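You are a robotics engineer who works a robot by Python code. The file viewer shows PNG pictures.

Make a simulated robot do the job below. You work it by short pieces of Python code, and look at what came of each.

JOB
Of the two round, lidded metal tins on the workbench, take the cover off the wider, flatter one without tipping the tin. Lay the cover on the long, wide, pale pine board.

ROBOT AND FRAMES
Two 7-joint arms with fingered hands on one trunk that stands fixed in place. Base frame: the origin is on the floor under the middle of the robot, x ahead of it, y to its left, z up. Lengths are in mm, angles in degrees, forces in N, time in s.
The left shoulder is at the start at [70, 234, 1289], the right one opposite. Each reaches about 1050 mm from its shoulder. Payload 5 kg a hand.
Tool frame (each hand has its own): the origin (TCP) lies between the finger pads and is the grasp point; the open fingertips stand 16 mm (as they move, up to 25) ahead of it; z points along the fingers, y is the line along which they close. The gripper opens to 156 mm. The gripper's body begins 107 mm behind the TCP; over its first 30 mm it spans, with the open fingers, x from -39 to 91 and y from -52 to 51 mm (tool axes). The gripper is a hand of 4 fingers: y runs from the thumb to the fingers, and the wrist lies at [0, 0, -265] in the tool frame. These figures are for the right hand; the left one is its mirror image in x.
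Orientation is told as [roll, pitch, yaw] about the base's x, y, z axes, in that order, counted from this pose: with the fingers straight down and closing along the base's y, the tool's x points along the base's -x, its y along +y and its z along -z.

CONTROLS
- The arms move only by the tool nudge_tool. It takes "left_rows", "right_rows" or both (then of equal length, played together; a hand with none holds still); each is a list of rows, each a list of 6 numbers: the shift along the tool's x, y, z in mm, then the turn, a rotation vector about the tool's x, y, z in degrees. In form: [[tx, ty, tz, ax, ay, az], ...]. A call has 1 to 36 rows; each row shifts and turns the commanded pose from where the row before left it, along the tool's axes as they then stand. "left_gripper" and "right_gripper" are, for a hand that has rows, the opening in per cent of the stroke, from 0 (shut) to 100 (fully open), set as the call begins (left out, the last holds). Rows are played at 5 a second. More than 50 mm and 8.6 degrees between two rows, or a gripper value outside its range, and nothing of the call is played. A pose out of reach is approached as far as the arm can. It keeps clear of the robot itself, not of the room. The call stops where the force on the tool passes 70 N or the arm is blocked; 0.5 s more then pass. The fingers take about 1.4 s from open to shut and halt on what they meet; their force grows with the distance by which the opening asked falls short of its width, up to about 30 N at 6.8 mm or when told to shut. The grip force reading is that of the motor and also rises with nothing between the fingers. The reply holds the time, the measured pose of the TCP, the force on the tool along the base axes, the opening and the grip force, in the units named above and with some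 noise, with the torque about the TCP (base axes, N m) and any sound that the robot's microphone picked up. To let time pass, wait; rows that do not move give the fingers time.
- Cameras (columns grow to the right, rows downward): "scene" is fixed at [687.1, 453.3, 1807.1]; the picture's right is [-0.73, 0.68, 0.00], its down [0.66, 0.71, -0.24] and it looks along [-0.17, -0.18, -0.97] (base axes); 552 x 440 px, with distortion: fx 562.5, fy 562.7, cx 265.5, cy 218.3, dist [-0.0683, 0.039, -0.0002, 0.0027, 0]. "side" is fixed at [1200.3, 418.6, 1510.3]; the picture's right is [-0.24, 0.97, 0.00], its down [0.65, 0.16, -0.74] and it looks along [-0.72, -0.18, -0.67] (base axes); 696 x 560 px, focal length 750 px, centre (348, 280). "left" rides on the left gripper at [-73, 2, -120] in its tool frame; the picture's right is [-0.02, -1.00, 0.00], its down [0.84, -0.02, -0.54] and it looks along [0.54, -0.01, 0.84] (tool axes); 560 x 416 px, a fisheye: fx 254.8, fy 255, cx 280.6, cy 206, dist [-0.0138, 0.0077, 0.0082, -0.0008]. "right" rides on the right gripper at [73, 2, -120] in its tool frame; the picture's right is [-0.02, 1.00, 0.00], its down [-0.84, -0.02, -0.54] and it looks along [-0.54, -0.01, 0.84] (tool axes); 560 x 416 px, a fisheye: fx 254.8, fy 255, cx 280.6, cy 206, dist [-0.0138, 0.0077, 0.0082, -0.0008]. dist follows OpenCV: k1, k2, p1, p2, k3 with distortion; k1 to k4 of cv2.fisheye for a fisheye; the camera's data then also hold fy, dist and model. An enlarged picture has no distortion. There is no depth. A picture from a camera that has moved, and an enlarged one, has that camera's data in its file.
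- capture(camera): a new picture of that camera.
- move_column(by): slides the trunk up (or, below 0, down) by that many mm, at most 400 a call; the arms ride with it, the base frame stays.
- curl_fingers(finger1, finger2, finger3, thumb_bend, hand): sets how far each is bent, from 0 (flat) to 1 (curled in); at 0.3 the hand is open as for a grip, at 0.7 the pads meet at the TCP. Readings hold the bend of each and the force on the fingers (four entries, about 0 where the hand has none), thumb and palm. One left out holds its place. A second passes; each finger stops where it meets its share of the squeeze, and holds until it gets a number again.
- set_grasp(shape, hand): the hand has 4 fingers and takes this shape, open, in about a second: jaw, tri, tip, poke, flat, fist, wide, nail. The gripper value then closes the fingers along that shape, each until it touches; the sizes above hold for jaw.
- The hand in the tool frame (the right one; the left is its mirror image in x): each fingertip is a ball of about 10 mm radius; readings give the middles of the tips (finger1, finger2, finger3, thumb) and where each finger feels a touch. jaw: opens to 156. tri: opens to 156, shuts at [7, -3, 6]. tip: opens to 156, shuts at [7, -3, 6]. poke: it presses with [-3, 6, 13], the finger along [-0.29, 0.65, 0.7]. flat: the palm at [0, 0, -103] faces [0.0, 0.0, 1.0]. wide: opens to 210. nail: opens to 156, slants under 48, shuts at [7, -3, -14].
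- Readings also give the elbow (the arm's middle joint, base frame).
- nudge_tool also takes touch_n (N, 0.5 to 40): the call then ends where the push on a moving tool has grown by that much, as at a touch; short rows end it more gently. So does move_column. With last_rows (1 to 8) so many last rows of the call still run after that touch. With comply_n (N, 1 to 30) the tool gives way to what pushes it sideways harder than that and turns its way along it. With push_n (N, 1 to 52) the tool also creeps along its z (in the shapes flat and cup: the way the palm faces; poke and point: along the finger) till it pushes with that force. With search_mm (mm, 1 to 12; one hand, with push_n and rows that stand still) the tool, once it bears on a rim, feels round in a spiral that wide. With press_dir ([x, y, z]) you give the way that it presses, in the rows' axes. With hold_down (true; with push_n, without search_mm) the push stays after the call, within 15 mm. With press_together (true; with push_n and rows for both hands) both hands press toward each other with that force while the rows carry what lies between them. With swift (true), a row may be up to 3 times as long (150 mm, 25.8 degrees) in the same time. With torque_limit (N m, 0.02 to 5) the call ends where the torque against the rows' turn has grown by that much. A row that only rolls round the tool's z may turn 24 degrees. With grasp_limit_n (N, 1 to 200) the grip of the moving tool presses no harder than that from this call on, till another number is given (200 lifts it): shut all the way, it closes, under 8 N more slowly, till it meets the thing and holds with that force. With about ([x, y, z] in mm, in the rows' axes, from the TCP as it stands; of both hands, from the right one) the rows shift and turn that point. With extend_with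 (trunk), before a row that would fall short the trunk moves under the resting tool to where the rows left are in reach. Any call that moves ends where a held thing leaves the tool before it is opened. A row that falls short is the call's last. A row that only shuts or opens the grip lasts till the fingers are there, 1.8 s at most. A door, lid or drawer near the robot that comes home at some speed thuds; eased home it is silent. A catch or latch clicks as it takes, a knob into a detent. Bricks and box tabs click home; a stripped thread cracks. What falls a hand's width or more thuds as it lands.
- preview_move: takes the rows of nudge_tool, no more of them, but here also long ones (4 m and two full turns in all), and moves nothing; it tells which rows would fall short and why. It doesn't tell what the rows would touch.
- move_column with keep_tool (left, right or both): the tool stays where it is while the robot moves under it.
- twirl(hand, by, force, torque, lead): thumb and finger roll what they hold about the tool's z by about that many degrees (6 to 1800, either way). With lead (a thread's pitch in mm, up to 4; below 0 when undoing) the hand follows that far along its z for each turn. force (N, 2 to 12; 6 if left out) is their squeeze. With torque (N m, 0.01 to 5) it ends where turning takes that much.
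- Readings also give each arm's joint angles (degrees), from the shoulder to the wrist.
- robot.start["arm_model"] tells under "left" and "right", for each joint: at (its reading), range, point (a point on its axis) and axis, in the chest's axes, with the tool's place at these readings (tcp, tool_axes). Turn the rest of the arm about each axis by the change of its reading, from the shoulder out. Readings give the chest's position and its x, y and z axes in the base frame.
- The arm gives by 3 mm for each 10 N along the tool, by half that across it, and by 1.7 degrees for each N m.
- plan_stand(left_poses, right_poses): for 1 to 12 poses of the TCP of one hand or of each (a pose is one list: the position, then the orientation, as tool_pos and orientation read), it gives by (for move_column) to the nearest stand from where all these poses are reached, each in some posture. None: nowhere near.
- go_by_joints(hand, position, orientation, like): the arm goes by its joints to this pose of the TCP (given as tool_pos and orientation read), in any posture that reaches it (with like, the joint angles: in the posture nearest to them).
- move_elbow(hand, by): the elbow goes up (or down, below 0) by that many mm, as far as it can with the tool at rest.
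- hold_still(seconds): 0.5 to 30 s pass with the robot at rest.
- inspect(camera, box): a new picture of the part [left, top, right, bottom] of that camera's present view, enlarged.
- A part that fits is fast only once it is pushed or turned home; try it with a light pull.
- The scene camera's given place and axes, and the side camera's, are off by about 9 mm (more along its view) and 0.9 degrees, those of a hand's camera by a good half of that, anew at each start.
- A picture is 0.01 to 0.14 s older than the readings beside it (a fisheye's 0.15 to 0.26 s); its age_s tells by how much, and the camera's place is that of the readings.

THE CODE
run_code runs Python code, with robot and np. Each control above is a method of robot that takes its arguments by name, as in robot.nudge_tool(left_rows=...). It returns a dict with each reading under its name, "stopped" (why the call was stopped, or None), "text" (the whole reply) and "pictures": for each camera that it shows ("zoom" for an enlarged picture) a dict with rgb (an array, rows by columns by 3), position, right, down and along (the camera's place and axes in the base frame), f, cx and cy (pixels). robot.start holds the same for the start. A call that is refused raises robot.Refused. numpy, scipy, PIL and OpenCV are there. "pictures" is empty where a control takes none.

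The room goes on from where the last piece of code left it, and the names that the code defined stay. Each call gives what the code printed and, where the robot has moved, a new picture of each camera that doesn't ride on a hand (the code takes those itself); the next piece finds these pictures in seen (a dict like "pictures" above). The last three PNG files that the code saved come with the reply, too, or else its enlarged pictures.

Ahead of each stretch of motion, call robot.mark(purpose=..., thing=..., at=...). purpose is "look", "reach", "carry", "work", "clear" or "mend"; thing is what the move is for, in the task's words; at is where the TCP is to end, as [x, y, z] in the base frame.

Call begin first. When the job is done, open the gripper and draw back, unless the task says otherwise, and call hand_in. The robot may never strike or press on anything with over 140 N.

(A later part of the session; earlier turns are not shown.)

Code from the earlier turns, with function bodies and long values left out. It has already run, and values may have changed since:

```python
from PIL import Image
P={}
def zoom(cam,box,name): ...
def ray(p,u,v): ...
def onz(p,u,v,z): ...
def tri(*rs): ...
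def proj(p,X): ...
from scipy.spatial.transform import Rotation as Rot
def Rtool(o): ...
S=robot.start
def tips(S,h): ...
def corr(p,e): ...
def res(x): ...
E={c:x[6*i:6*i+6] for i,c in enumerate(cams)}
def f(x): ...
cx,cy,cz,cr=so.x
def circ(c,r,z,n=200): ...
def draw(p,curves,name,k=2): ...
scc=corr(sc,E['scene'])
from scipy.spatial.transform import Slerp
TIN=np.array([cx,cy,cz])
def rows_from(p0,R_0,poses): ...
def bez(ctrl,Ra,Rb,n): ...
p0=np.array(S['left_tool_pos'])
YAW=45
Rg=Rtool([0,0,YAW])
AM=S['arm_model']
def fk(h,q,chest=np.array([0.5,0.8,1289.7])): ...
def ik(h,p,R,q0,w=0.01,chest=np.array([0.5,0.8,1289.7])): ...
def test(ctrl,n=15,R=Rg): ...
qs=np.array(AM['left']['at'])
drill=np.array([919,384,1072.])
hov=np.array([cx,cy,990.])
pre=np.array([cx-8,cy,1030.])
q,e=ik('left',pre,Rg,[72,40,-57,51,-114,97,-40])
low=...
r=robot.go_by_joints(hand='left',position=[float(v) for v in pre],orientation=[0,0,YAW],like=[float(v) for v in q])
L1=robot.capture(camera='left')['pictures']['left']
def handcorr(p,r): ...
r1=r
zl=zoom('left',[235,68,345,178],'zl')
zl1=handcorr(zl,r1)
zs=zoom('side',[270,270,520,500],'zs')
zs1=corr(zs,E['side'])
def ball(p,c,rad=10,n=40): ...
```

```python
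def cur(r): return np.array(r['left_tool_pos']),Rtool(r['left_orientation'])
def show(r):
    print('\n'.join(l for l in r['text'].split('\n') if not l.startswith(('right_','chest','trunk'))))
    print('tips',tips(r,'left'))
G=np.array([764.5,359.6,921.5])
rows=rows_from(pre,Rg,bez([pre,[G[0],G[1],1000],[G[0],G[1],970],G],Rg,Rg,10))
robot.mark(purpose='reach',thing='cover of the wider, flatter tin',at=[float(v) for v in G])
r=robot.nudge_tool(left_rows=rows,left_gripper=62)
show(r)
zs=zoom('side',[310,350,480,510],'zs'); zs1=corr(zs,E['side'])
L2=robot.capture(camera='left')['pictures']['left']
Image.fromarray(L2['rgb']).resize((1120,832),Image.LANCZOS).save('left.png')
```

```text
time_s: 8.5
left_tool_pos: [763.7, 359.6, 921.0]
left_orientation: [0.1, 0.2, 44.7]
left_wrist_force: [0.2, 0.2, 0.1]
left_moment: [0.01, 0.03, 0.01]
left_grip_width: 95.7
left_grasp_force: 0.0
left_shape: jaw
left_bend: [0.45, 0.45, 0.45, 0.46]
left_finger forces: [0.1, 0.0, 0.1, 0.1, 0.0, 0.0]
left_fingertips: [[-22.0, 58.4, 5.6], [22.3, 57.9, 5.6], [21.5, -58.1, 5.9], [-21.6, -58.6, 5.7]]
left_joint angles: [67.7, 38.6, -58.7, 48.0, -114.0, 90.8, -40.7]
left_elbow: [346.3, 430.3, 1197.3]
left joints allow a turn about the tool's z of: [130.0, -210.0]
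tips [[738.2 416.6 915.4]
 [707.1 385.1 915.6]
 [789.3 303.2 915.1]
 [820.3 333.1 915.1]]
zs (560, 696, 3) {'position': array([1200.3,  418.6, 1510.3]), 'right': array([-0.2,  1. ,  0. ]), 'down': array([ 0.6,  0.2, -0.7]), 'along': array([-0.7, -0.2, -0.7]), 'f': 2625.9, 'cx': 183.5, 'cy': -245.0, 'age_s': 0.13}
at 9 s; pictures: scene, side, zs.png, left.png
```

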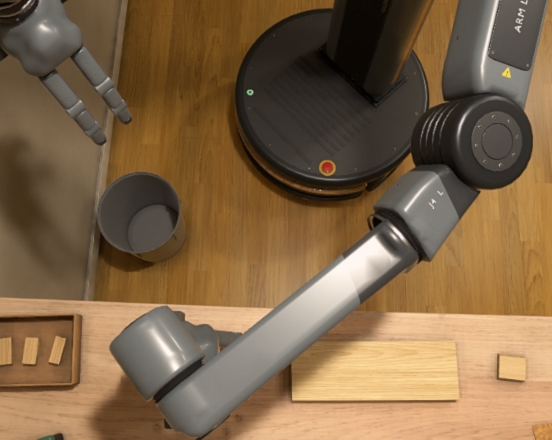

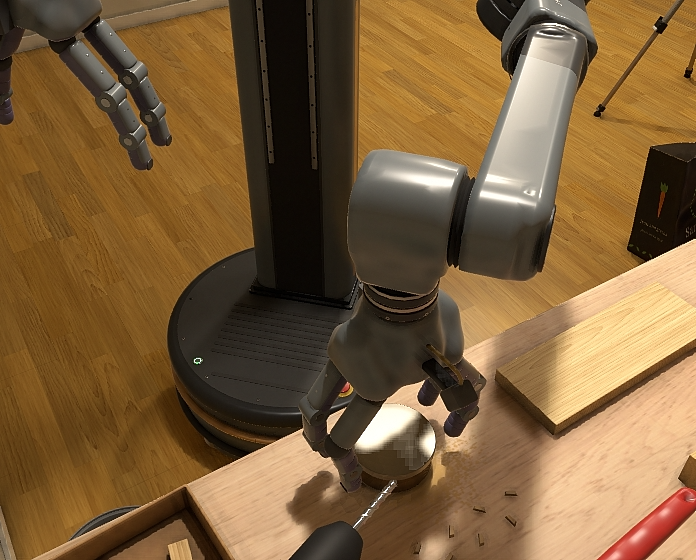

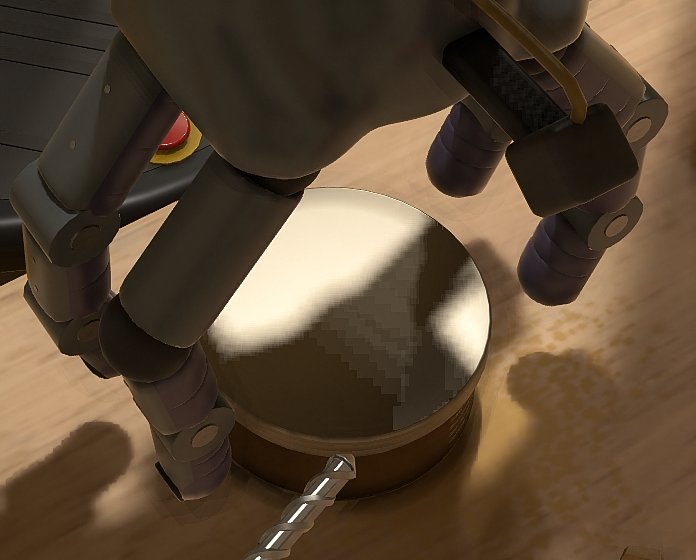

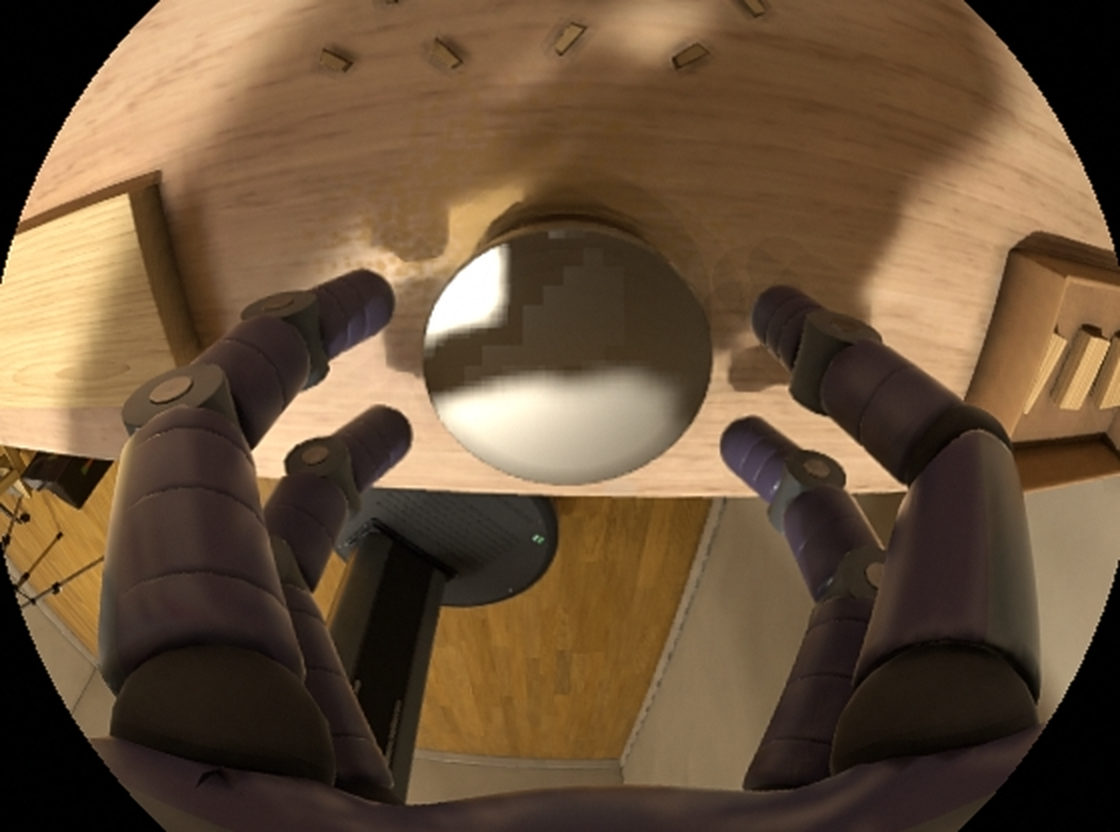

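```python
r2_=r
zl=zoom('left',[160,90,410,260],'zl'); zl2=handcorr(zl,r2_)
draw(zl2,[(circ((cx,cy),cr,cz,90),(255,0,0))]+[(ball(zl2,t),(0,255,0)) for t in tips(r2_,'left')],'o1.png')
draw(zs1,[(ball(zs1,t),(0,255,0)) for t in tips(r2_,'left')]+[(circ((cx,cy),cr,cz,90),(255,0,0))],'o2.png')
```

```text
zl (560, 560, 3) {'position': array([ 815.6,  413.6, 1039.6]), 'right': array([ 0.7, -0.7, -0. ]), 'down': array([-0.6, -0.6,  0.5]), 'along': array([-0.4, -0.4, -0.8]), 'f': 480.2, 'cx': 267.9, 'cy': 353.7, 'age_s': 0.209}
at 9 s; pictures: zl.png, o1.png, o2.png
```

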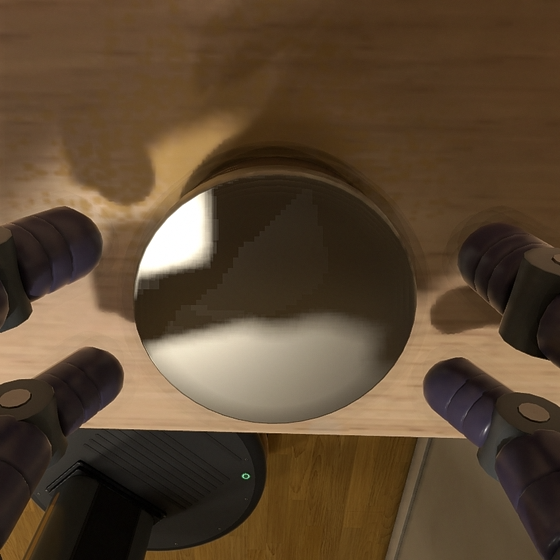

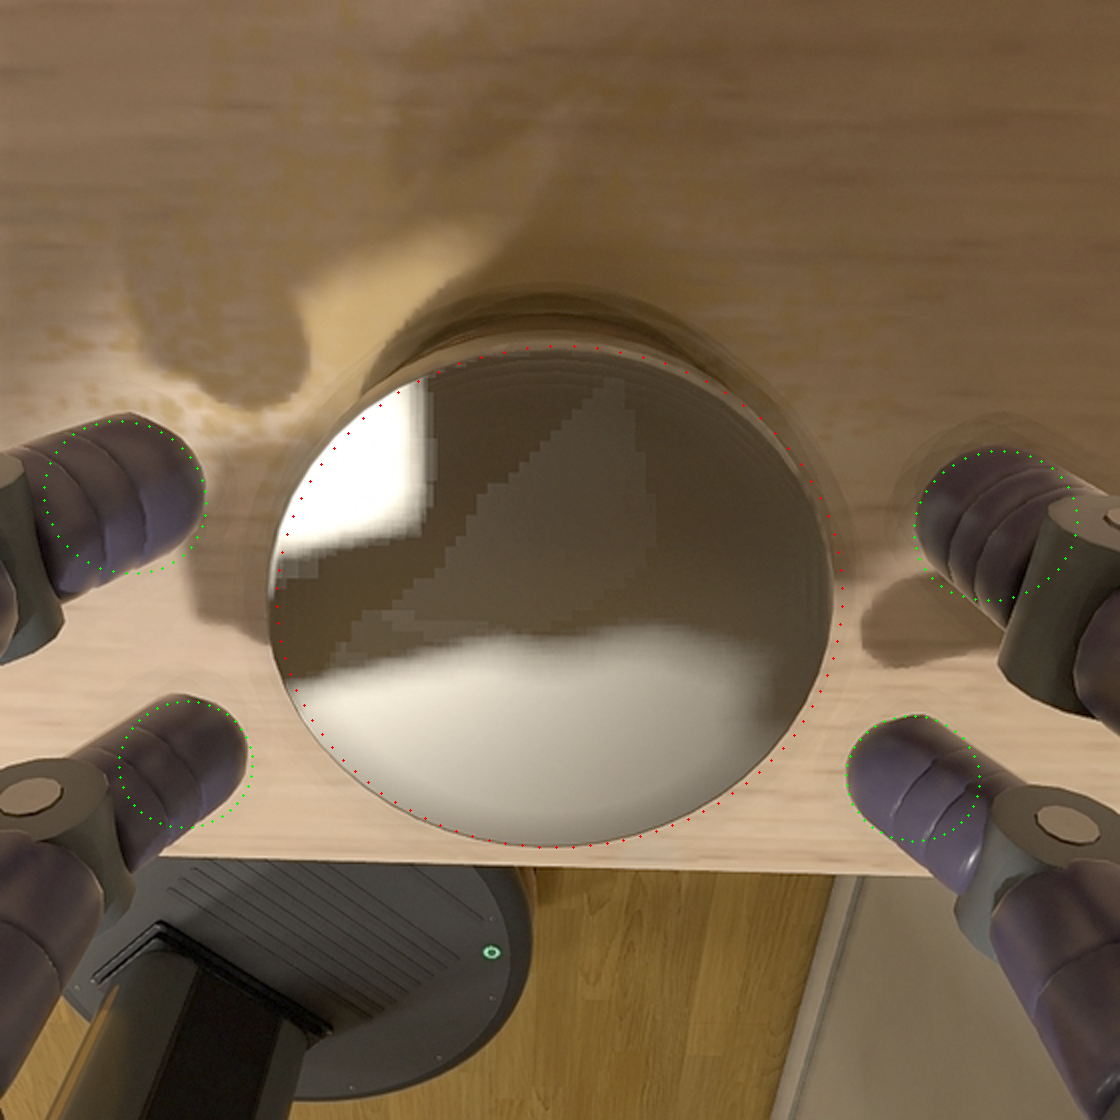

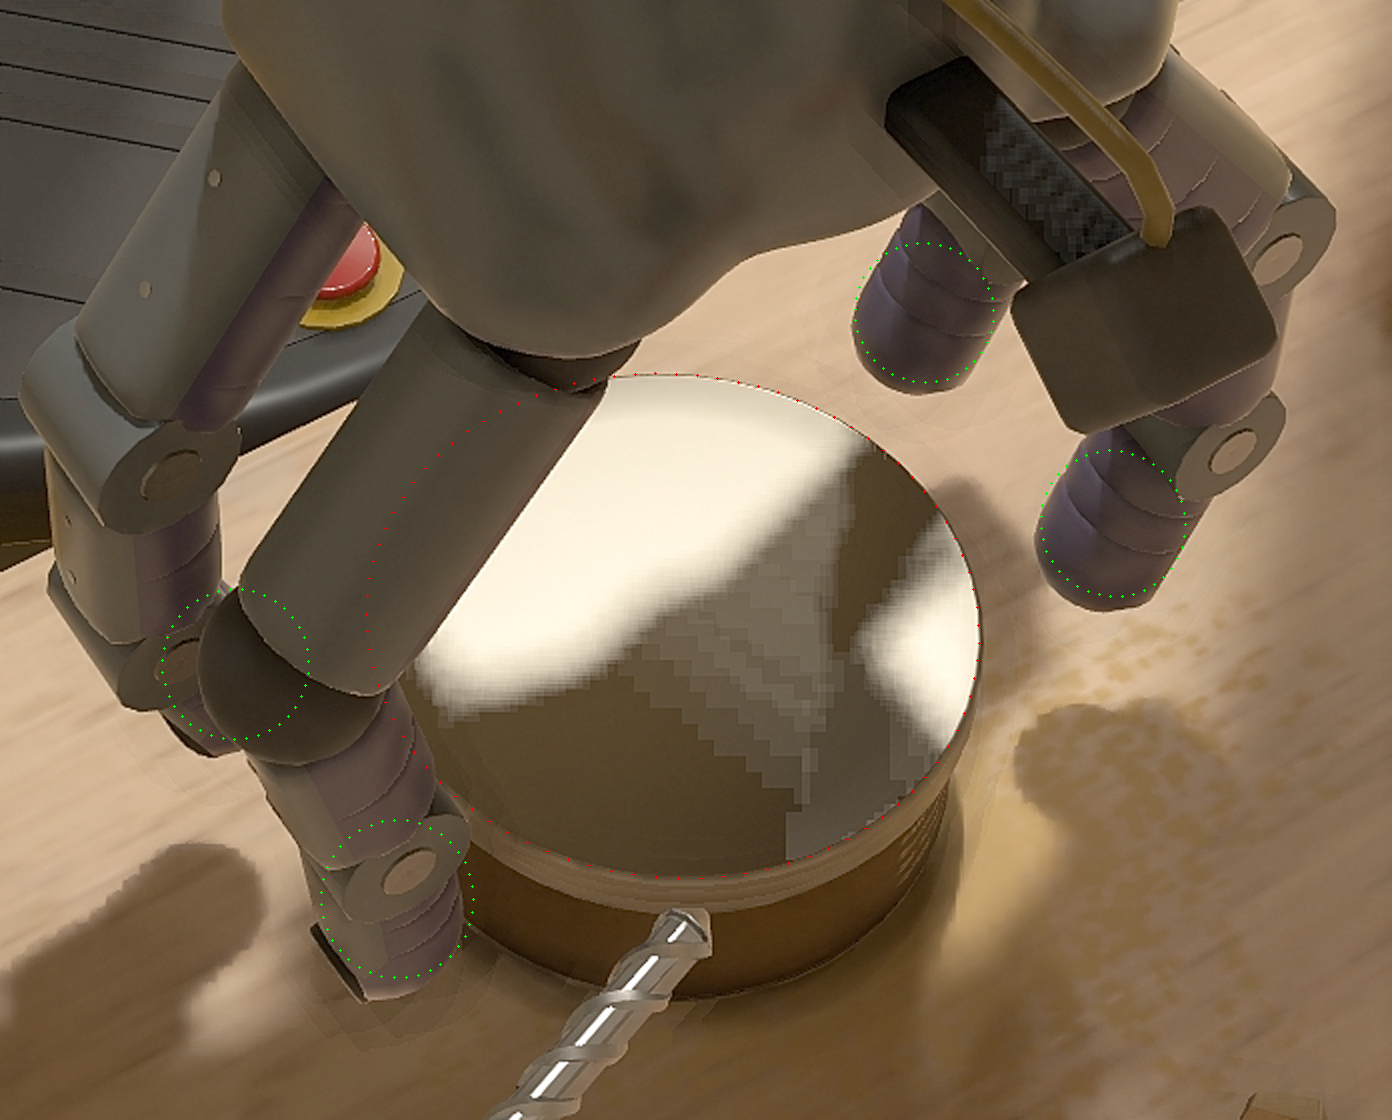

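```python
G2=np.array([764.1,359.8,913.0])
robot.mark(purpose='reach',thing='cover of the wider, flatter tin',at=[float(v) for v in G2])
r=robot.nudge_tool(left_rows=rows_from(G,Rg,[(G+(G2-G)*.6,Rg),(G2,Rg)]))
print(r['left_tool_pos'],r['stopped'])
r=robot.nudge_tool(left_rows=[[0]*6]*5,left_gripper=0,grasp_limit_n=12)
show(r); rg_=r
zs=zoom('side',[310,350,480,510],'zs')
zl=zoom('left',[160,90,410,260],'zl')
```

```text
[763.9, 361.1, 913.3] None
time_s: 11.5
left_tool_pos: [764.3, 360.7, 912.9]
left_orientation: [0.1, 0.1, 44.7]
left_wrist_force: [-0.4, 0.5, 0.4]
left_mean force: [0.0, -0.27, -0.03]
left_moment: [0.02, 0.05, -0.02]
left_grip_width: 69.5
left_grasp_force: 12.4
left_shape: jaw
left_bend: [0.52, 0.52, 0.52, 0.52]
left_finger forces: [10.5, 10.9, 10.1, 0.1, 10.8, 0.0]
left_fingertips: [[-21.4, 45.1, 6.9], [22.2, 45.4, 6.6], [22.3, -44.2, 6.5], [-22.4, -44.0, 6.0]]
left_touch: [[-18.0, 39.3, 6.7], [18.9, 38.8, 5.9], [17.5, -38.6, 5.6], [-19.2, -37.9, 5.6]]
left_joint angles: [67.1, 38.6, -58.8, 47.8, -114.0, 90.0, -40.8]
left_elbow: [346.8, 431.8, 1191.8]
left joints allow a turn about the tool's z of: [130.0, -210.0]
tips [[747.8 407.8 906. ]
 [716.6 377.4 906.4]
 [779.5 313.6 906.4]
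 [811.2 345.2 906.8]]
zs (560, 696, 3) {'position': array([1200.3,  418.6, 1510.3]), 'right': array([-0.2,  1. ,  0. ]), 'down': array([ 0.6,  0.2, -0.7]), 'along': array([-0.7, -0.2, -0.7]), 'f': 2625.9, 'cx': 183.5, 'cy': -245.0, 'age_s': 0.105}
zl (560, 560, 3) {'position': array([ 814.3,  413.5, 1033.1]), 'right': array([ 0.7, -0.7, -0. ]), 'down': array([-0.6, -0.6,  0.5]), 'along': array([-0.4, -0.4, -0.8]), 'f': 480.2, 'cx': 267.9, 'cy': 353.7, 'age_s': 0.217}
at 12 s; pictures: scene, side, zs.png, zl.png
```

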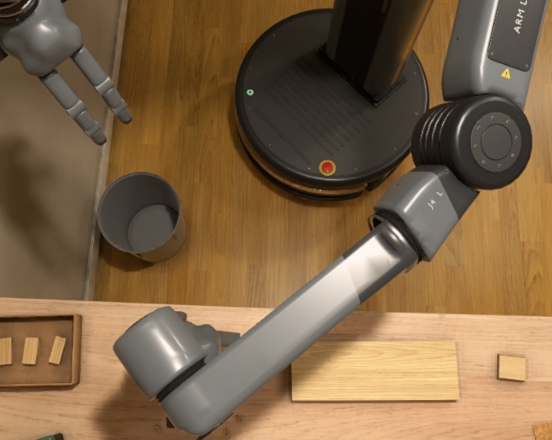

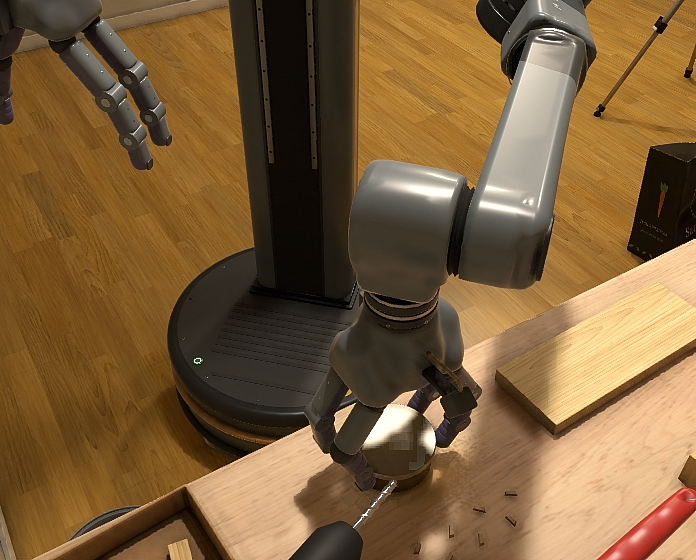

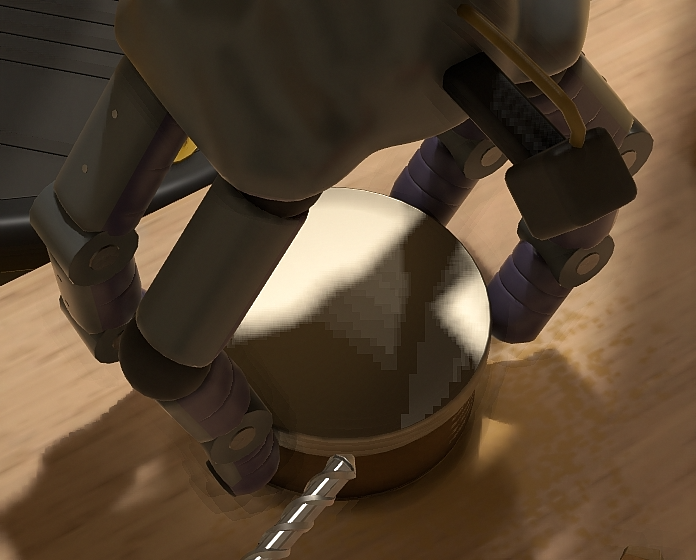

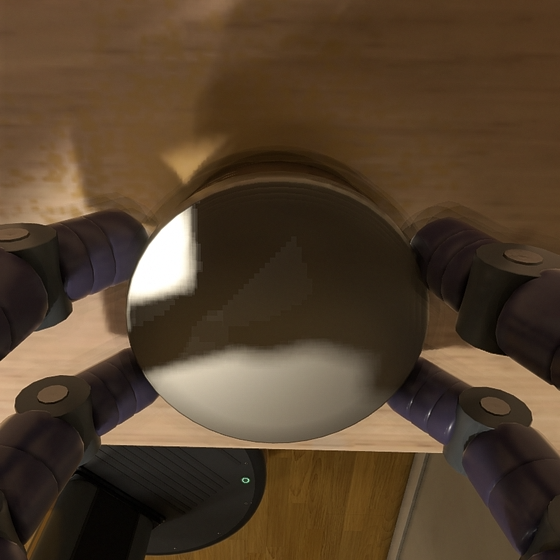

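```python
zs0=zs
robot.mark(purpose='work',thing='cover of the wider, flatter tin',at=[764.1,359.8,925.])
r=robot.nudge_tool(left_rows=[[0,0,-d,0,0,0] for d in (1,1.5,2,2.5,2.5,2.5)]+[[0]*6]*3)
show(r)
zs=zoom('side',[310,350,480,510],'zs')
zr=zoom('right',[440,150,500,220],'zr')
```

```text
time_s: 13.4
left_tool_pos: [763.8, 360.4, 923.3]
left_orientation: [0.1, 0.2, 44.7]
left_wrist_force: [0.2, -0.3, -1.4]
left_mean force: [-0.07, 0.08, -0.98]
left_moment: [0.0, 0.01, 0.0]
left_grip_width: 69.4
left_grasp_force: 11.7
left_shape: jaw
left_bend: [0.52, 0.52, 0.52, 0.52]
left_finger forces: [10.5, 10.9, 10.0, 0.0, 11.1, 0.1]
left_fingertips: [[-21.4, 45.1, 6.9], [22.2, 45.4, 6.6], [22.3, -44.2, 6.5], [-22.4, -44.0, 6.0]]
left_touch: [[-17.3, 39.0, 5.9], [19.0, 38.2, 5.4], [17.6, -39.4, 5.7], [-18.9, -38.1, 6.4]]
left_joint angles: [67.9, 38.8, -58.7, 48.4, -113.9, 91.0, -40.6]
left_elbow: [344.7, 430.5, 1195.6]
left joints allow a turn about the tool's z of: [130.0, -210.0]
tips [[747.3 407.5 916.4]
 [716.1 377.  916.9]
 [779.  313.3 916.8]
 [810.6 344.9 917.1]]
zs (560, 696, 3) {'position': array([1200.3,  418.6, 1510.3]), 'right': array([-0.2,  1. ,  0. ]), 'down': array([ 0.6,  0.2, -0.7]), 'along': array([-0.7, -0.2, -0.7]), 'f': 2625.9, 'cx': 183.5, 'cy': -245.0, 'age_s': 0.11}
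zr (560, 560, 3) {'position': array([ 559. ,    2.8, 1243.9]), 'right': array([ 0.,  1., -0.]), 'down': array([ 0.8, -0. ,  0.5]), 'along': array([ 0.5, -0. , -0.8]), 'f': 1189.3, 'cx': -864.5, 'cy': 417.0, 'age_s': 0.196}
at 13 s; pictures: scene, side, zs.png, zr.png
```

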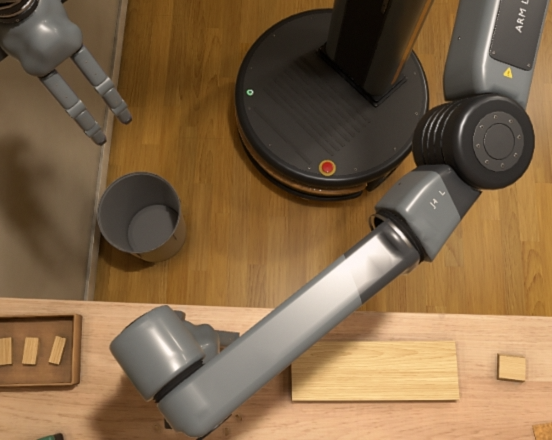

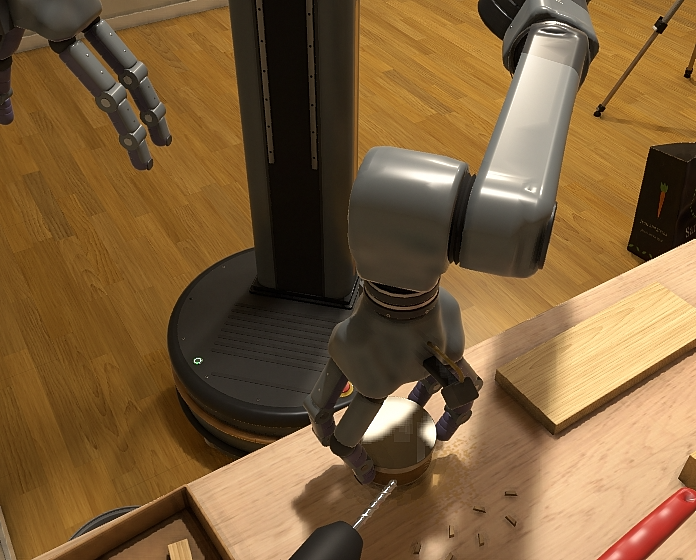

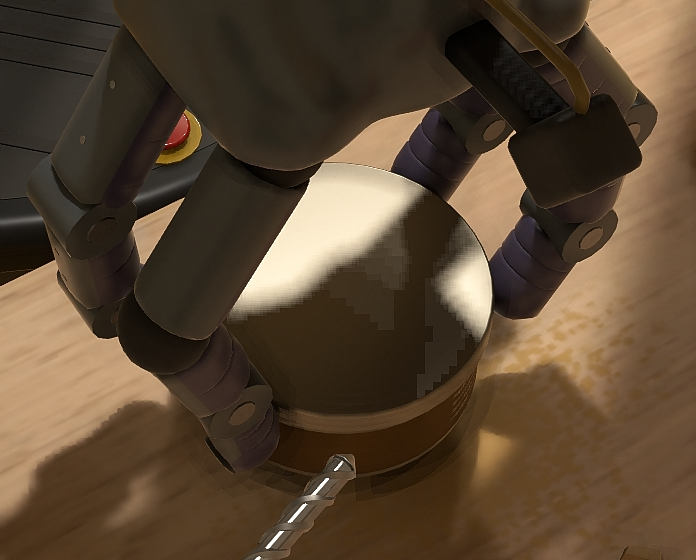

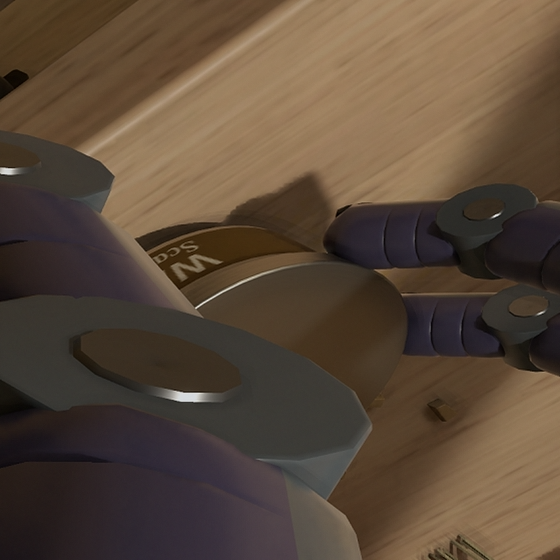

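```python
r3_=r
L3=robot.capture(camera='left')['pictures']['left']
Image.fromarray(L3['rgb']).resize((1120,832),Image.LANCZOS).save('left.png')
def toolpt(p,r,u,v,xpl):
    o,d=ray(p,u,v); T,R=cur(r); o=R.T@(o-T); d=R.T@d; return o+d*(xpl-o[0])/d[0]
a=handcorr(L1,r1); b=handcorr(L2,r2_)
for nm,p,rr,u,v,xp in [('f1 PIP .3',a,r1,168,389,-33),('f1 DIP .3',a,r1,220,311,-33),('f2 DIP .3',a,r1,265,457,11),('f3 DIP .3',a,r1,864,472,11),('th DIP .3',a,r1,920,334,-33),('f3 PIP .3',a,r1,880,573,11),
 ('f1 PIP .45',b,r2_,171,388,-33),('f1 DIP .45',b,r2_,277,301,-33),('f2 DIP .45',b,r2_,312,454,11),('f3 DIP .45',b,r2_,818,466,11),('th DIP .45',b,r2_,845,325,-33),('f3 PIP .45',b,r2_,876,573,11)]:
    print(nm,toolpt(p,rr,u/2-.25,v/2-.25,xp))
zs=zoom('side',[290,280,500,510],'zs'); zs3=corr(zs,E['side'])
zr=zoom('right',[380,60,560,240],'zr')
```

```text
f1 PIP .3 [-33.   70.4 -56.9]
f1 DIP .3 [-33.   82.5 -21.8]
f2 DIP .3 [ 11.   83.6 -20.1]
f3 DIP .3 [ 11.  -84.  -20.3]
th DIP .3 [-33.  -83.1 -22.4]
f3 PIP .3 [ 11.  -70.5 -56.4]
f1 PIP .45 [-33.   73.2 -55.2]
f1 DIP .45 [-33.   71.3 -14.9]
f2 DIP .45 [ 11.   71.2 -16.8]
f3 DIP .45 [ 11.  -69.7 -16.5]
th DIP .45 [-33.  -61.3 -19.9]
f3 PIP .45 [ 11.  -69.8 -56.1]
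zs (560, 696, 3) {'position': array([1200.3,  418.6, 1510.3]), 'right': array([-0.2,  1. ,  0. ]), 'down': array([ 0.6,  0.2, -0.7]), 'along': array([-0.7, -0.2, -0.7]), 'f': 1826.7, 'cx': 233.6, 'cy': 0.0, 'age_s': 0.11}
zr (560, 560, 3) {'position': array([ 559. ,    2.8, 1243.9]), 'right': array([ 0.,  1., -0.]), 'down': array([ 0.8, -0. ,  0.5]), 'along': array([ 0.5, -0. , -0.8]), 'f': 235.3, 'cx': 55.2, 'cy': 504.5, 'age_s': 0.196}
at 13 s; pictures: left.png, zs.png, zr.png
```

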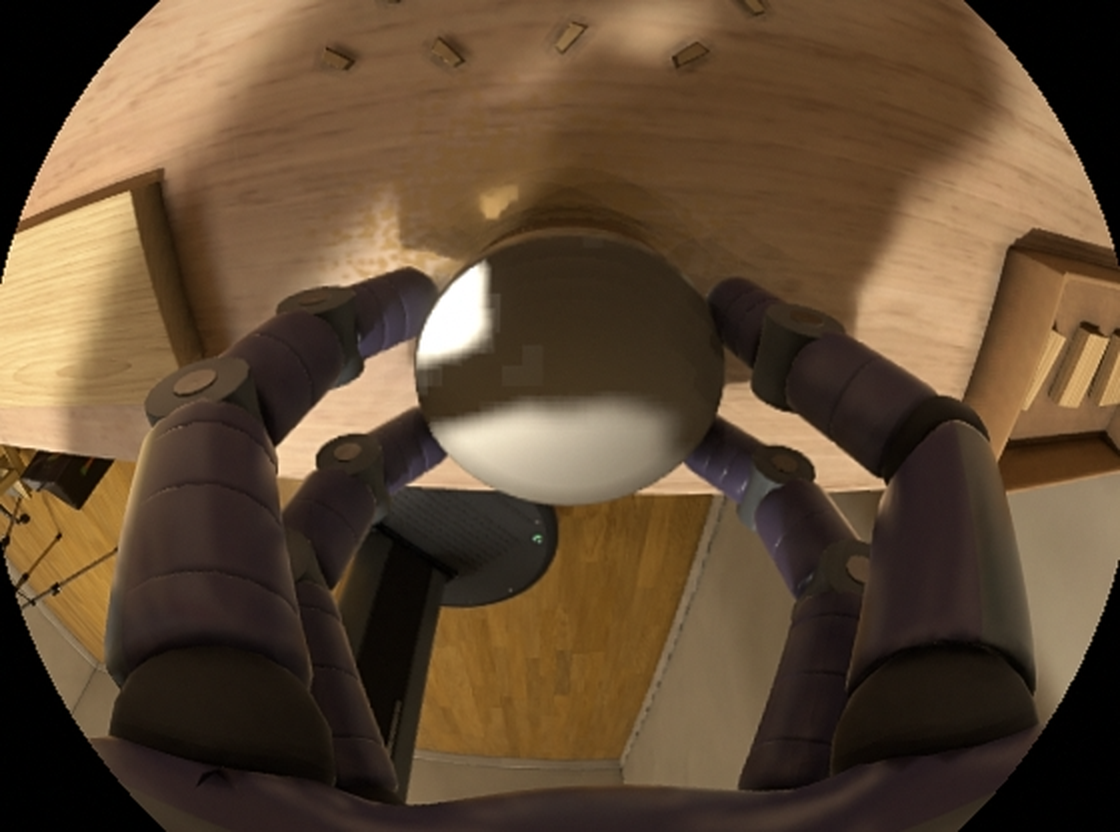

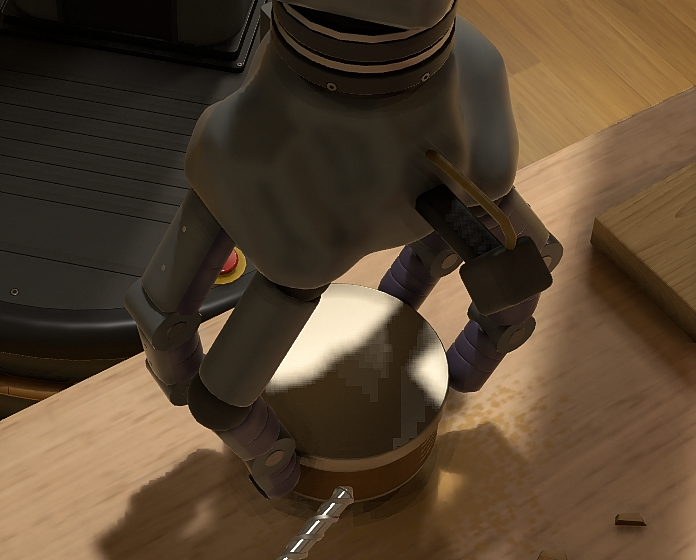

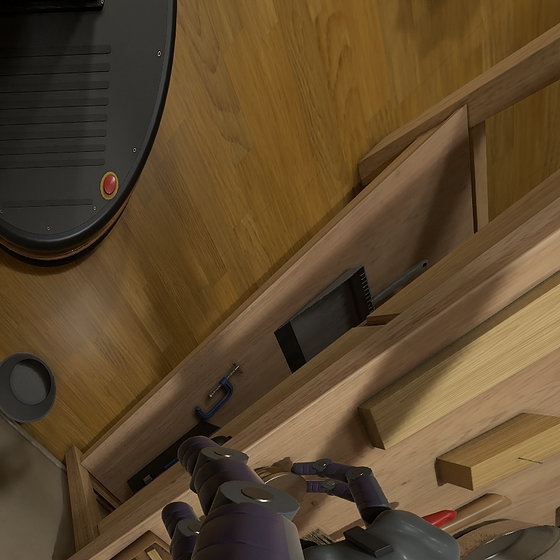

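```python
# bench edge
e1=onz(scc,20,299,877.5); e2=onz(scc,520,316,877.5); ed=(e2-e1)/np.linalg.norm(e2-e1); en=np.array([ed[1],-ed[0],0])
print('edge',e1,e2,'normal az',np.degrees(np.arctan2(en[1],en[0])),'tin from edge',(TIN-e1)@en)
o,d=ray(corr(P['right'],E['right']),433,145)
for off in (-10,0,20): 
    t=(off-(o-e1)@en)/(d@en); print('knob',off,o+t*d)
def fing(b,thumb):
    bs=[.3,.45,.52]
    pip=[np.interp(b,bs,[70.5,71.5,66]),np.interp(b,bs,[-56.5,-55.6,-53])]
    dip=[np.interp(b,bs,[83.3,61.3,52] if thumb else [83.5,70.7,60]),np.interp(b,bs,[-22,-20,-19] if thumb else [-21,-16,-14])]
    tip=[np.interp(b,bs,[88,58.2,45]),6]
    return np.array([[40,-110],pip,dip,tip])
def handpts(h,p,R,b):
    m=1 if h=='right' else -1; out=[]
    for i,(x,s) in enumerate([(22,1),(-22,1),(-22,-1),(22,-1)]):
        F=fing(b[i],i==3)
        for k,rad in enumerate((13,12,10.5)):
            for t in np.linspace(0,1,7):
                y,z=F[k]*(1-t)+F[k+1]*t; out.append([m*x,s*y,z,rad])
    for x in (-22,22):
        for y in (-35,0,35):
            for z in (-123,-145): out.append([x,y,z,20])
    for z in (-180,-210): out.append([0,0,z,42])
    out.append([0,0,-265,65]); out.append([m*73,2,-122,22]); out.append([m*50,2,-135,14])
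    out=np.array(out); return p+out[:,:3]@R.T,out[:,3]
def clear(A,B): return (np.linalg.norm(A[0][:,None]-B[0][None],axis=2)-A[1][:,None]-B[1][None]).min()
def benchclear(A):
    s=(A[0]-e1)@en; dz=A[0][:,2]-877.5
    return (np.where(s>0,dz,np.hypot(np.minimum(s,0),np.maximum(dz,0)))-A[1]).min()
C=np.array([763.8,360.0])
TH=10; Rr=Rtool([0,-(90-TH),45]); print(Rr)
Gr=np.r_[C,890.]-Rr@np.array([22,0,6.]); print('right grasp',Gr)
Rl2=Rtool([0,0,135]); Gl=np.r_[C,913.5]
for nm,Rl in (('now',Rg),('turned',Rl2)):
    print(nm,clear(handpts('left',Gl,Rl,[.52]*4),handpts('right',Gr,Rr,[.5,.3,.3,.5])),clear(handpts('left',Gl,Rl,[.45]*4),handpts('right',Gr,Rr,[.3]*4)))
print('bench',benchclear(handpts('right',Gr,Rr,[.5,.3,.3,.5])))
pr0=np.array(r['right_tool_pos']);Rr0=Rtool(r['right_orientation'])
preR=Gr-25*Rr[:,2]
N=22
pathR=bez([pr0,pr0+[-10,70,-70],preR-150*Rr[:,2]+[0,0,10],preR],Rr0,Rr,N)
u=np.clip((np.arange(1,N+1)-3)/11,0,1); u=u*u*(3-2*u)
pathL=[(G2+(Gl-G2)*k,Rtool([0,0,45+90*k])) for k in u]
for (a,A),(b,B) in zip(pathL,pathR):
    H=handpts('right',b,B,[.3]*4); print(b,round(clear(handpts('left',a,A,[.45]*4),H)),round(benchclear(H)),end=' | ')
rowsR=rows_from(pr0,Rr0,pathR); rowsL=rows_from(G2,Rg,pathL)
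print(np.abs(np.array(rowsR)).max(0),np.abs(np.array(rowsL)).max(0))
print(robot.preview_move(left_rows=[[0,0,12,0,0,0]]+rowsL+[[0]*6],right_rows=[[0]*6]+rowsR+[[0,0,25,0,0,0]])['text'])
```

```text
edge [920.9  92.4 877.5] [334.9 679.7 877.5] normal az 44.93522431528666 tin from edge 77.22390933889716
knob -10 [697.6 302.  831.8]
knob 0 [702.1 311.7 818.2]
knob 20 [711.1 331.  791. ]
[[-0.1 -0.7  0.7]
 [-0.1  0.7  0.7]
 [-1.   0.  -0.2]]
right grasp [762.3 358.5 912.7]
now -5.9612530937257695 -12.746374813538926
turned 12.303530135447332 8.409270324378014
bench 2.0
[ 632.     2.4 1122.2] 220 295 | [ 631.3    7.7 1117.1] 217 291 | [ 630.6   16.3 1109.2] 211 283 | [ 630.    28.1 1099. ] 204 273 | [ 629.8   42.7 1087. ] 195 261 | [ 630.4   60.  1073.6] 185 246 | [ 631.8   79.5 1059.3] 169 230 | [ 634.3  100.9 1044.4] 145 213 | [ 638.   123.7 1029.3] 124 195 | [ 643.1  147.5 1014.2] 100 176 | [649.4 171.7 999.5] 80 152 | [657.1 196.  985.5] 63 128 | [666.1 219.8 972.4] 43 103 | [676.2 242.5 960.4] 32 80 | [687.2 263.8 949.8] 27 58 | [698.7 283.1 940.7] 30 39 | [710.2 300.1 933.1] 32 19 | [721.  314.4 927.1] 31 12 | [730.6 325.8 922.6] 29 9 | [738.2 334.2 919.5] 25 8 | [743.2 339.3 917.7] 22 7 | [744.9 341.1 917. ] 21 6 | [ 1.9 19.4 24.2  2.1  5.1  2.5] [ 0.   0.   0.1  0.   0.  12.2]
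right hand would fall short: row 18, 19, 20, 21, 22, 23, 24 (row 18: joint 5, 7 at its end (1 is at the shoulder); short by 22.0 mm and 6.0 degrees; another posture of the arm reaches the last pose; with extend_with the robot looks for a place from which the rows are in reach)
left fingertips at the last pose, as now bent (base frame): [[717.0, 344.0, 907.0], [748.0, 312.0, 907.0], [811.0, 375.0, 907.0], [779.0, 407.0, 907.0]]
right fingertips at the last pose, as now bent (base frame): [[702.0, 420.0, 890.0], [708.0, 425.0, 933.0], [831.0, 302.0, 933.0], [825.0, 297.0, 890.0]]
at 13 s; pictures: scene, side
```

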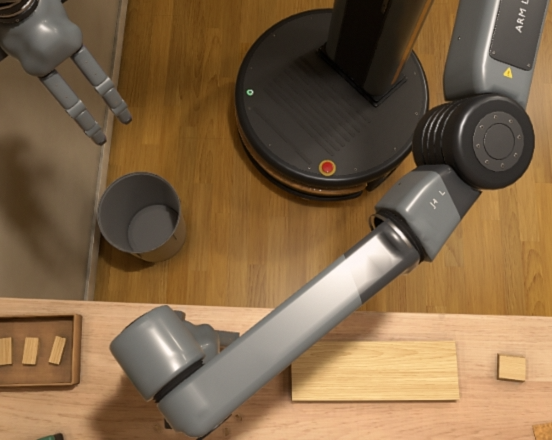

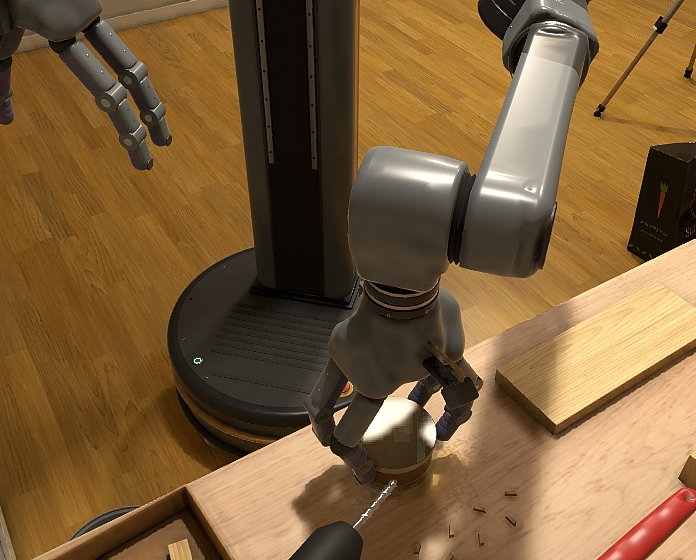

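```python
qr=np.array(r['right_joint angles'])
for q0 in ([80,10,-94,50,-79,-30,141],[60,0,-50,50,-79,-10,141],[50,-10,-30,50,-79,20,141],[80,10,-94,50,60,30,0],[60,0,-50,50,20,30,20],[45,-20,-20,50,20,30,20],[60,0,-50,50,-160,-20,170]):
    q,e=ik('right',Gr,Rr,q0); print(q,round(e,2),fk('right',q)[2][3])
def slerp_path(ctrl,Rs,ks,n):
    pos=[p for p,_ in bez(ctrl,np.eye(3),np.eye(3),n)]
    u=np.arange(1,n+1)/n; u=u*u*(3-2*u)
    sl=Slerp(ks,Rot.from_matrix(Rs)); return [(p,sl(k).as_matrix()) for p,k in zip(pos,u)]
ctrl=[pr0,pr0+[-10,70,-70],preR-150*Rr[:,2]+[0,0,10],preR]
import itertools
for yawm,pm in ((45,-35),(60,-45),(70,-55),(10,-60),(0,-70),(10,-80)):
    pathR=slerp_path(ctrl,[Rr0,Rtool([0,pm,yawm]),Rr],[0,.5,1],24)
    rowsR=rows_from(pr0,Rr0,pathR)
    t=robot.preview_move(right_rows=rowsR+[[0,0,25,0,0,0]])['text']; print(yawm,pm,t.split('\n')[0][:200])
```

```text
[  68.3   -8.6 -116.3   41.9  -62.3  -22.9   67.6] 0.01 [ 383.8 -151.6 1149.6]
[  45.2   -8.5  -61.8   42.7 -126.6   -3.    73.1] 0.01 [ 324.9 -152.2 1059.1]
[  44.4   -8.7  -58.8   44.  -137.6   -1.1   81.2] 0.0 [ 322.6 -152.  1056.7]
[ 28.1 -21.8 -42.5  47.5 -19.5  -2.5 -65.9] 0.01 [ 241.3  -81.9 1020.5]
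[ 28.5 -21.8 -40.9  44.4 -38.9   0.5 -47.4] 0.01 [ 243.9  -82.5 1021.9]
[ 28.5 -21.9 -40.4  44.1 -41.5   0.9 -45.2] 0.01 [ 243.9  -82.1 1022.1]
[  44.5   -8.2  -56.9   48.2 -164.     3.1  106.5] 0.01 [ 324.1 -155.8 1057. ]
45 -35 every row is in reach
60 -45 every row is in reach
70 -55 every row is in reach
10 -60 right hand would fall short: row 13, 14, 15, 17, 19, 21 (row 13: joint 5, 7 at its end (1 is at the shoulder); short by 18.0 mm and 4.0 degrees; another posture of the arm reaches the last pose; with 
0 -70 right hand would fall short: row 11, 12, 13, 14, 15, 16, 17, 18, 19, 20, 21, 22, 23, 24, 25 (row 11: joint 5, 7 at its end (1 is at the shoulder); short by 13.0 mm and 4.0 degrees; another posture of 
10 -80 right hand would fall short: row 11, 12, 13, 14, 15, 16, 17, 18, 19, 20, 21, 22, 23, 24, 25 (row 11: joint 5, 7 at its end (1 is at the shoulder); short by 26.0 mm and 10.0 degrees; another posture of
at 13 s; pictures: scene, side
```

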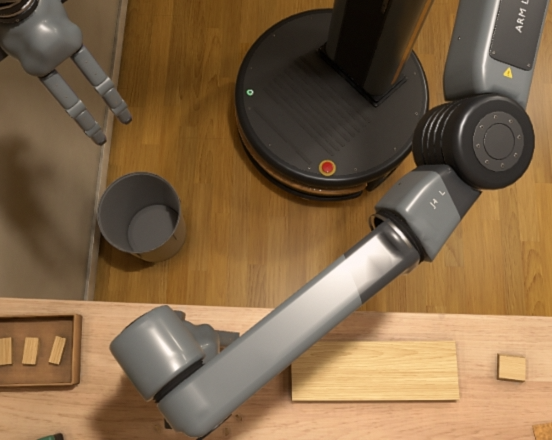

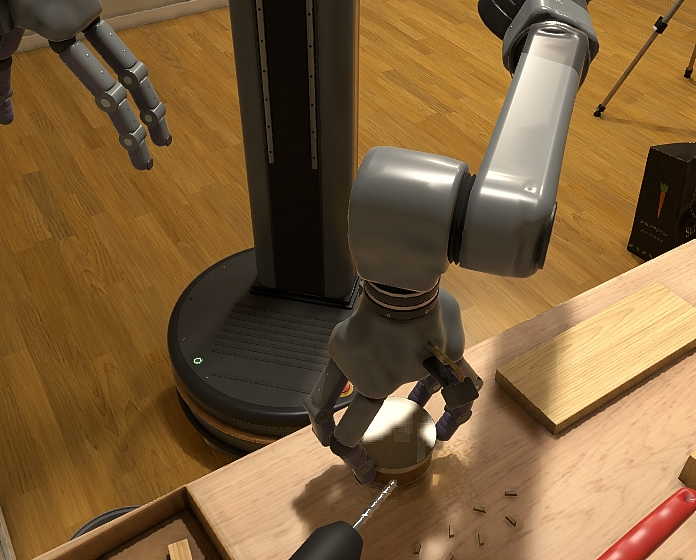

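```python
robot.mark(purpose='mend',thing='the wider, flatter tin, which came up with its cover',at=[764.1,359.8,912.7])
r=robot.nudge_tool(left_rows=[[0,0,d,0,0,0] for d in (3.5,3.5,2.5,1.8,1.0)])
show(r); r4_=r
Gc=G2+[0,0,-.3]
pr0=np.array(r['right_tool_pos']);Rr0=Rtool(r['right_orientation'])
preR=Gr-40*Rr[:,2]+[0,0,4]
N=24
pos=[p for p,_ in bez([pr0,pr0+[-10,70,-70],preR-140*Rr[:,2]+[0,0,10],preR],np.eye(3),np.eye(3),N)]
u=np.arange(1,N+1)/N; u=u*u*(3-2*u)
pathR=[(p,Rtool([0,-80*k,45*k+125*k*(1-k)])) for p,k in zip(pos,u)]
u=np.clip((np.arange(1,N+1)-3)/12,0,1); u=u*u*(3-2*u)
pathL=[(Gc+(Gl-Gc)*k,Rtool([0,0,45+90*k])) for k in u]
for (a,A),(b,B) in zip(pathL,pathR):
    H=handpts('right',b,B,[.3]*4); print(round(clear(handpts('left',a,A,[.45]*4),H)),round(benchclear(H)),end=' | ')
rowsR=rows_from(pr0,Rr0,pathR); rowsL=rows_from(Gc,Rg,pathL)
print(np.linalg.norm(np.array(rowsR)[:,:3],axis=1).max(),np.linalg.norm(np.array(rowsR)[:,3:],axis=1).max())
print(robot.preview_move(left_rows=rowsL+[[0]*6],right_rows=rowsR+rows_from(preR,Rr,[(Gr,Rr)]))['text'])
zs=zoom('side',[310,350,480,510],'zs')
```

```text
time_s: 14.8
left_tool_pos: [765.0, 360.1, 911.4]
left_orientation: [0.0, 0.1, 44.7]
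left_wrist_force: [-0.3, -0.1, -1.0]
left_moment: [0.0, 0.01, -0.01]
left_grip_width: 69.4
left_grasp_force: 12.0
left_shape: jaw
left_bend: [0.52, 0.52, 0.52, 0.52]
left_finger forces: [10.6, 10.9, 10.0, 0.1, 11.3, 0.0]
left_fingertips: [[-21.4, 45.1, 6.9], [22.2, 45.4, 6.6], [22.3, -44.2, 6.5], [-22.4, -44.0, 6.0]]
left_touch: [[-17.8, 38.5, 5.7], [18.9, 38.8, 6.1], [17.8, -39.3, 6.7], [-19.2, -37.3, 5.5]]
left_joint angles: [67.2, 38.5, -58.9, 47.8, -114.0, 89.9, -40.7]
left_elbow: [347.8, 431.6, 1191.0]
left joints allow a turn about the tool's z of: [130.0, -210.0]
tips [[748.5 407.2 904.5]
 [717.3 376.7 904.8]
 [780.2 313.  904.9]
 [811.9 344.6 905.4]]
221 296 | 218 293 | 215 287 | 211 281 | 208 273 | 206 263 | 201 253 | 187 242 | 176 229 | 156 212 | 139 187 | 128 164 | 112 140 | 94 113 | 77 89 | 61 67 | 51 48 | 45 34 | 42 26 | 37 21 | 34 17 | 31 15 | 29 13 | 28 13 | 25.712753919827293 7.381895483296185
every row is in reach
left fingertips at the last pose, as now bent (base frame): [[717.0, 344.0, 907.0], [748.0, 312.0, 907.0], [811.0, 375.0, 907.0], [779.0, 407.0, 907.0]]
right fingertips at the last pose, as now bent (base frame): [[702.0, 420.0, 890.0], [708.0, 426.0, 933.0], [831.0, 303.0, 934.0], [825.0, 297.0, 890.0]]
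zs (560, 696, 3) {'position': array([1200.3,  418.6, 1510.3]), 'right': array([-0.2,  1. ,  0. ]), 'down': array([ 0.6,  0.2, -0.7]), 'along': array([-0.7, -0.2, -0.7]), 'f': 2625.9, 'cx': 183.5, 'cy': -245.0, 'age_s': 0.13}
at 15 s; pictures: scene, side, zs.png
```

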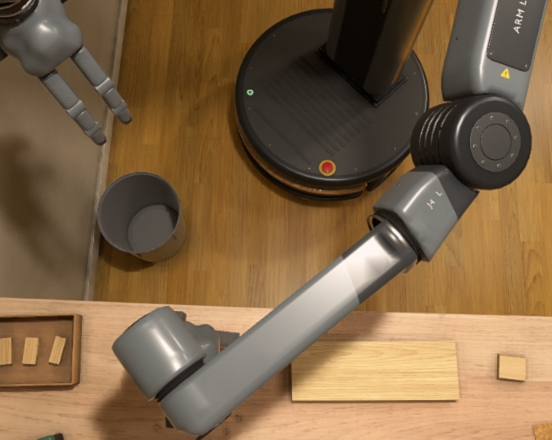

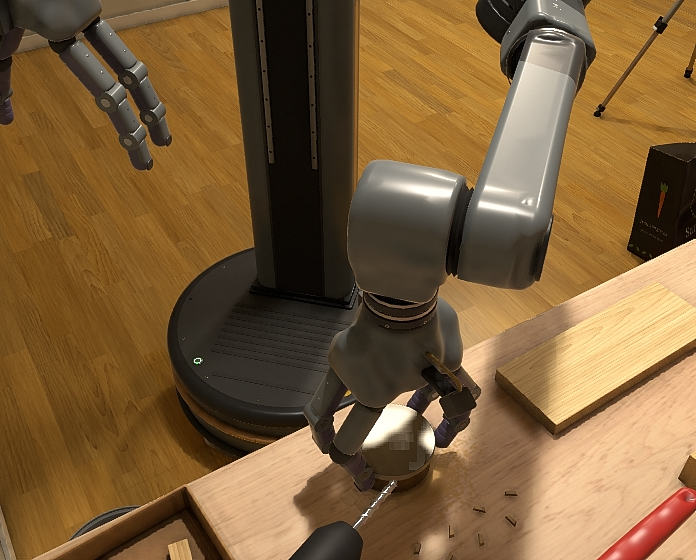

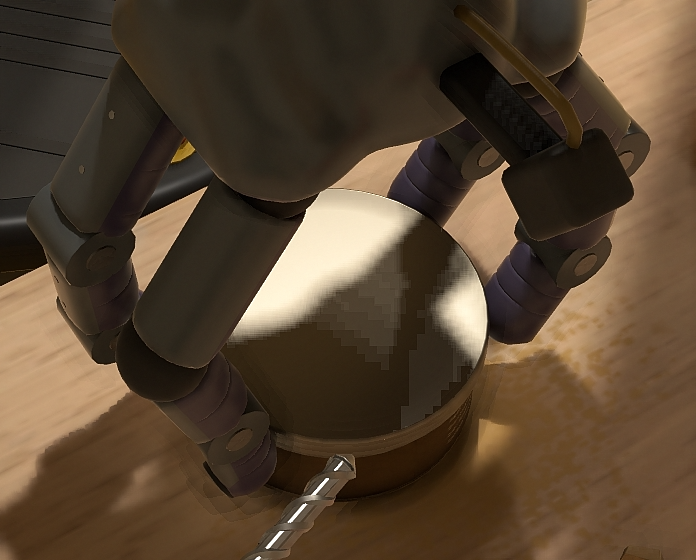

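```python
def show(r):
    print('\n'.join(l for l in r['text'].split('\n') if not l.startswith(('chest axes','trunk')) and 'allow' not in l))
    print('tipsL',tips(r,'left')); print('tipsR',tips(r,'right'))
Gl=np.array([763.7,359.2,913.7])
pathL=[(Gc+(Gl-Gc)*k,Rtool([0,0,45+90*k])) for k in u]
rowsL=rows_from(Gc,Rg,pathL)
robot.mark(purpose='reach',thing='body of the wider, flatter tin, to hold it while its cover is pulled',at=[float(v) for v in preR])
r=robot.nudge_tool(left_rows=rowsL,right_rows=rowsR,left_gripper=62)
show(r); r5_=r
R5=robot.capture(camera='right')['pictures']['right']; L5=robot.capture(camera='left')['pictures']['left']
Image.fromarray(R5['rgb']).resize((1120,832),Image.LANCZOS).save('right.png')
Image.fromarray(L5['rgb']).resize((1120,832),Image.LANCZOS).save('left.png')
zs=zoom('side',[270,310,500,520],'zs')
```

```text
time_s: 20.0
left_tool_pos: [764.7, 361.3, 913.3]
left_orientation: [-0.1, 0.0, 134.9]
left_wrist_force: [0.2, -0.6, -0.7]
left_moment: [0.01, -0.03, 0.02]
left_grip_width: 96.6
left_grasp_force: 0.1
left_shape: jaw
left_bend: [0.45, 0.45, 0.45, 0.46]
left_finger forces: [0.1, 0.0, 0.0, 0.1, 0.0, 0.0]
left_fingertips: [[-22.2, 58.1, 5.9], [21.8, 56.8, 7.2], [22.2, -58.1, 6.1], [-22.1, -57.8, 5.6]]
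left_joint angles: [65.3, 38.1, -54.6, 48.7, -117.1, 91.1, 49.1]
left_elbow: [345.0, 430.6, 1183.8]
right_tool_pos: [734.8, 329.3, 922.4]
right_orientation: [0.1, -79.9, 44.8]
right_wrist_force: [-0.6, 0.2, 1.0]
right_moment: [0.02, -0.04, 0.04]
right_grip_width: 156.1
right_grasp_force: 0.0
right_shape: jaw
right_bend: [0.3, 0.3, 0.3, 0.3]
right_finger forces: [0.0, 0.0, 0.1, 0.0, 0.0, 0.0]
right_fingertips: [[22.3, 87.0, 6.5], [-22.2, 87.0, 5.8], [-22.3, -86.8, 5.5], [21.5, -86.7, 5.3]]
right_joint angles: [37.9, -1.4, -54.3, 62.8, -164.9, 8.7, 104.4]
right_elbow: [299.5, -198.9, 1026.2]
chest position: [0.3, 0.2, 1289.5]
tipsL [[707.9 336.  907.3]
 [739.9 305.8 906. ]
 [821.5 386.6 907.3]
 [790.  417.8 907.8]]
tipsR [[675.1 392.7 899.3]
 [680.2 397.7 943.3]
 [802.7 274.4 943.4]
 [797.  268.9 900.3]]
zs (560, 696, 3) {'position': array([1200.3,  418.6, 1510.3]), 'right': array([-0.2,  1. ,  0. ]), 'down': array([ 0.6,  0.2, -0.7]), 'along': array([-0.7, -0.2, -0.7]), 'f': 2000.7, 'cx': 249.3, 'cy': -80.0, 'age_s': 0.111}
at 20 s; pictures: scene, side, right.png, left.png, zs.png
```

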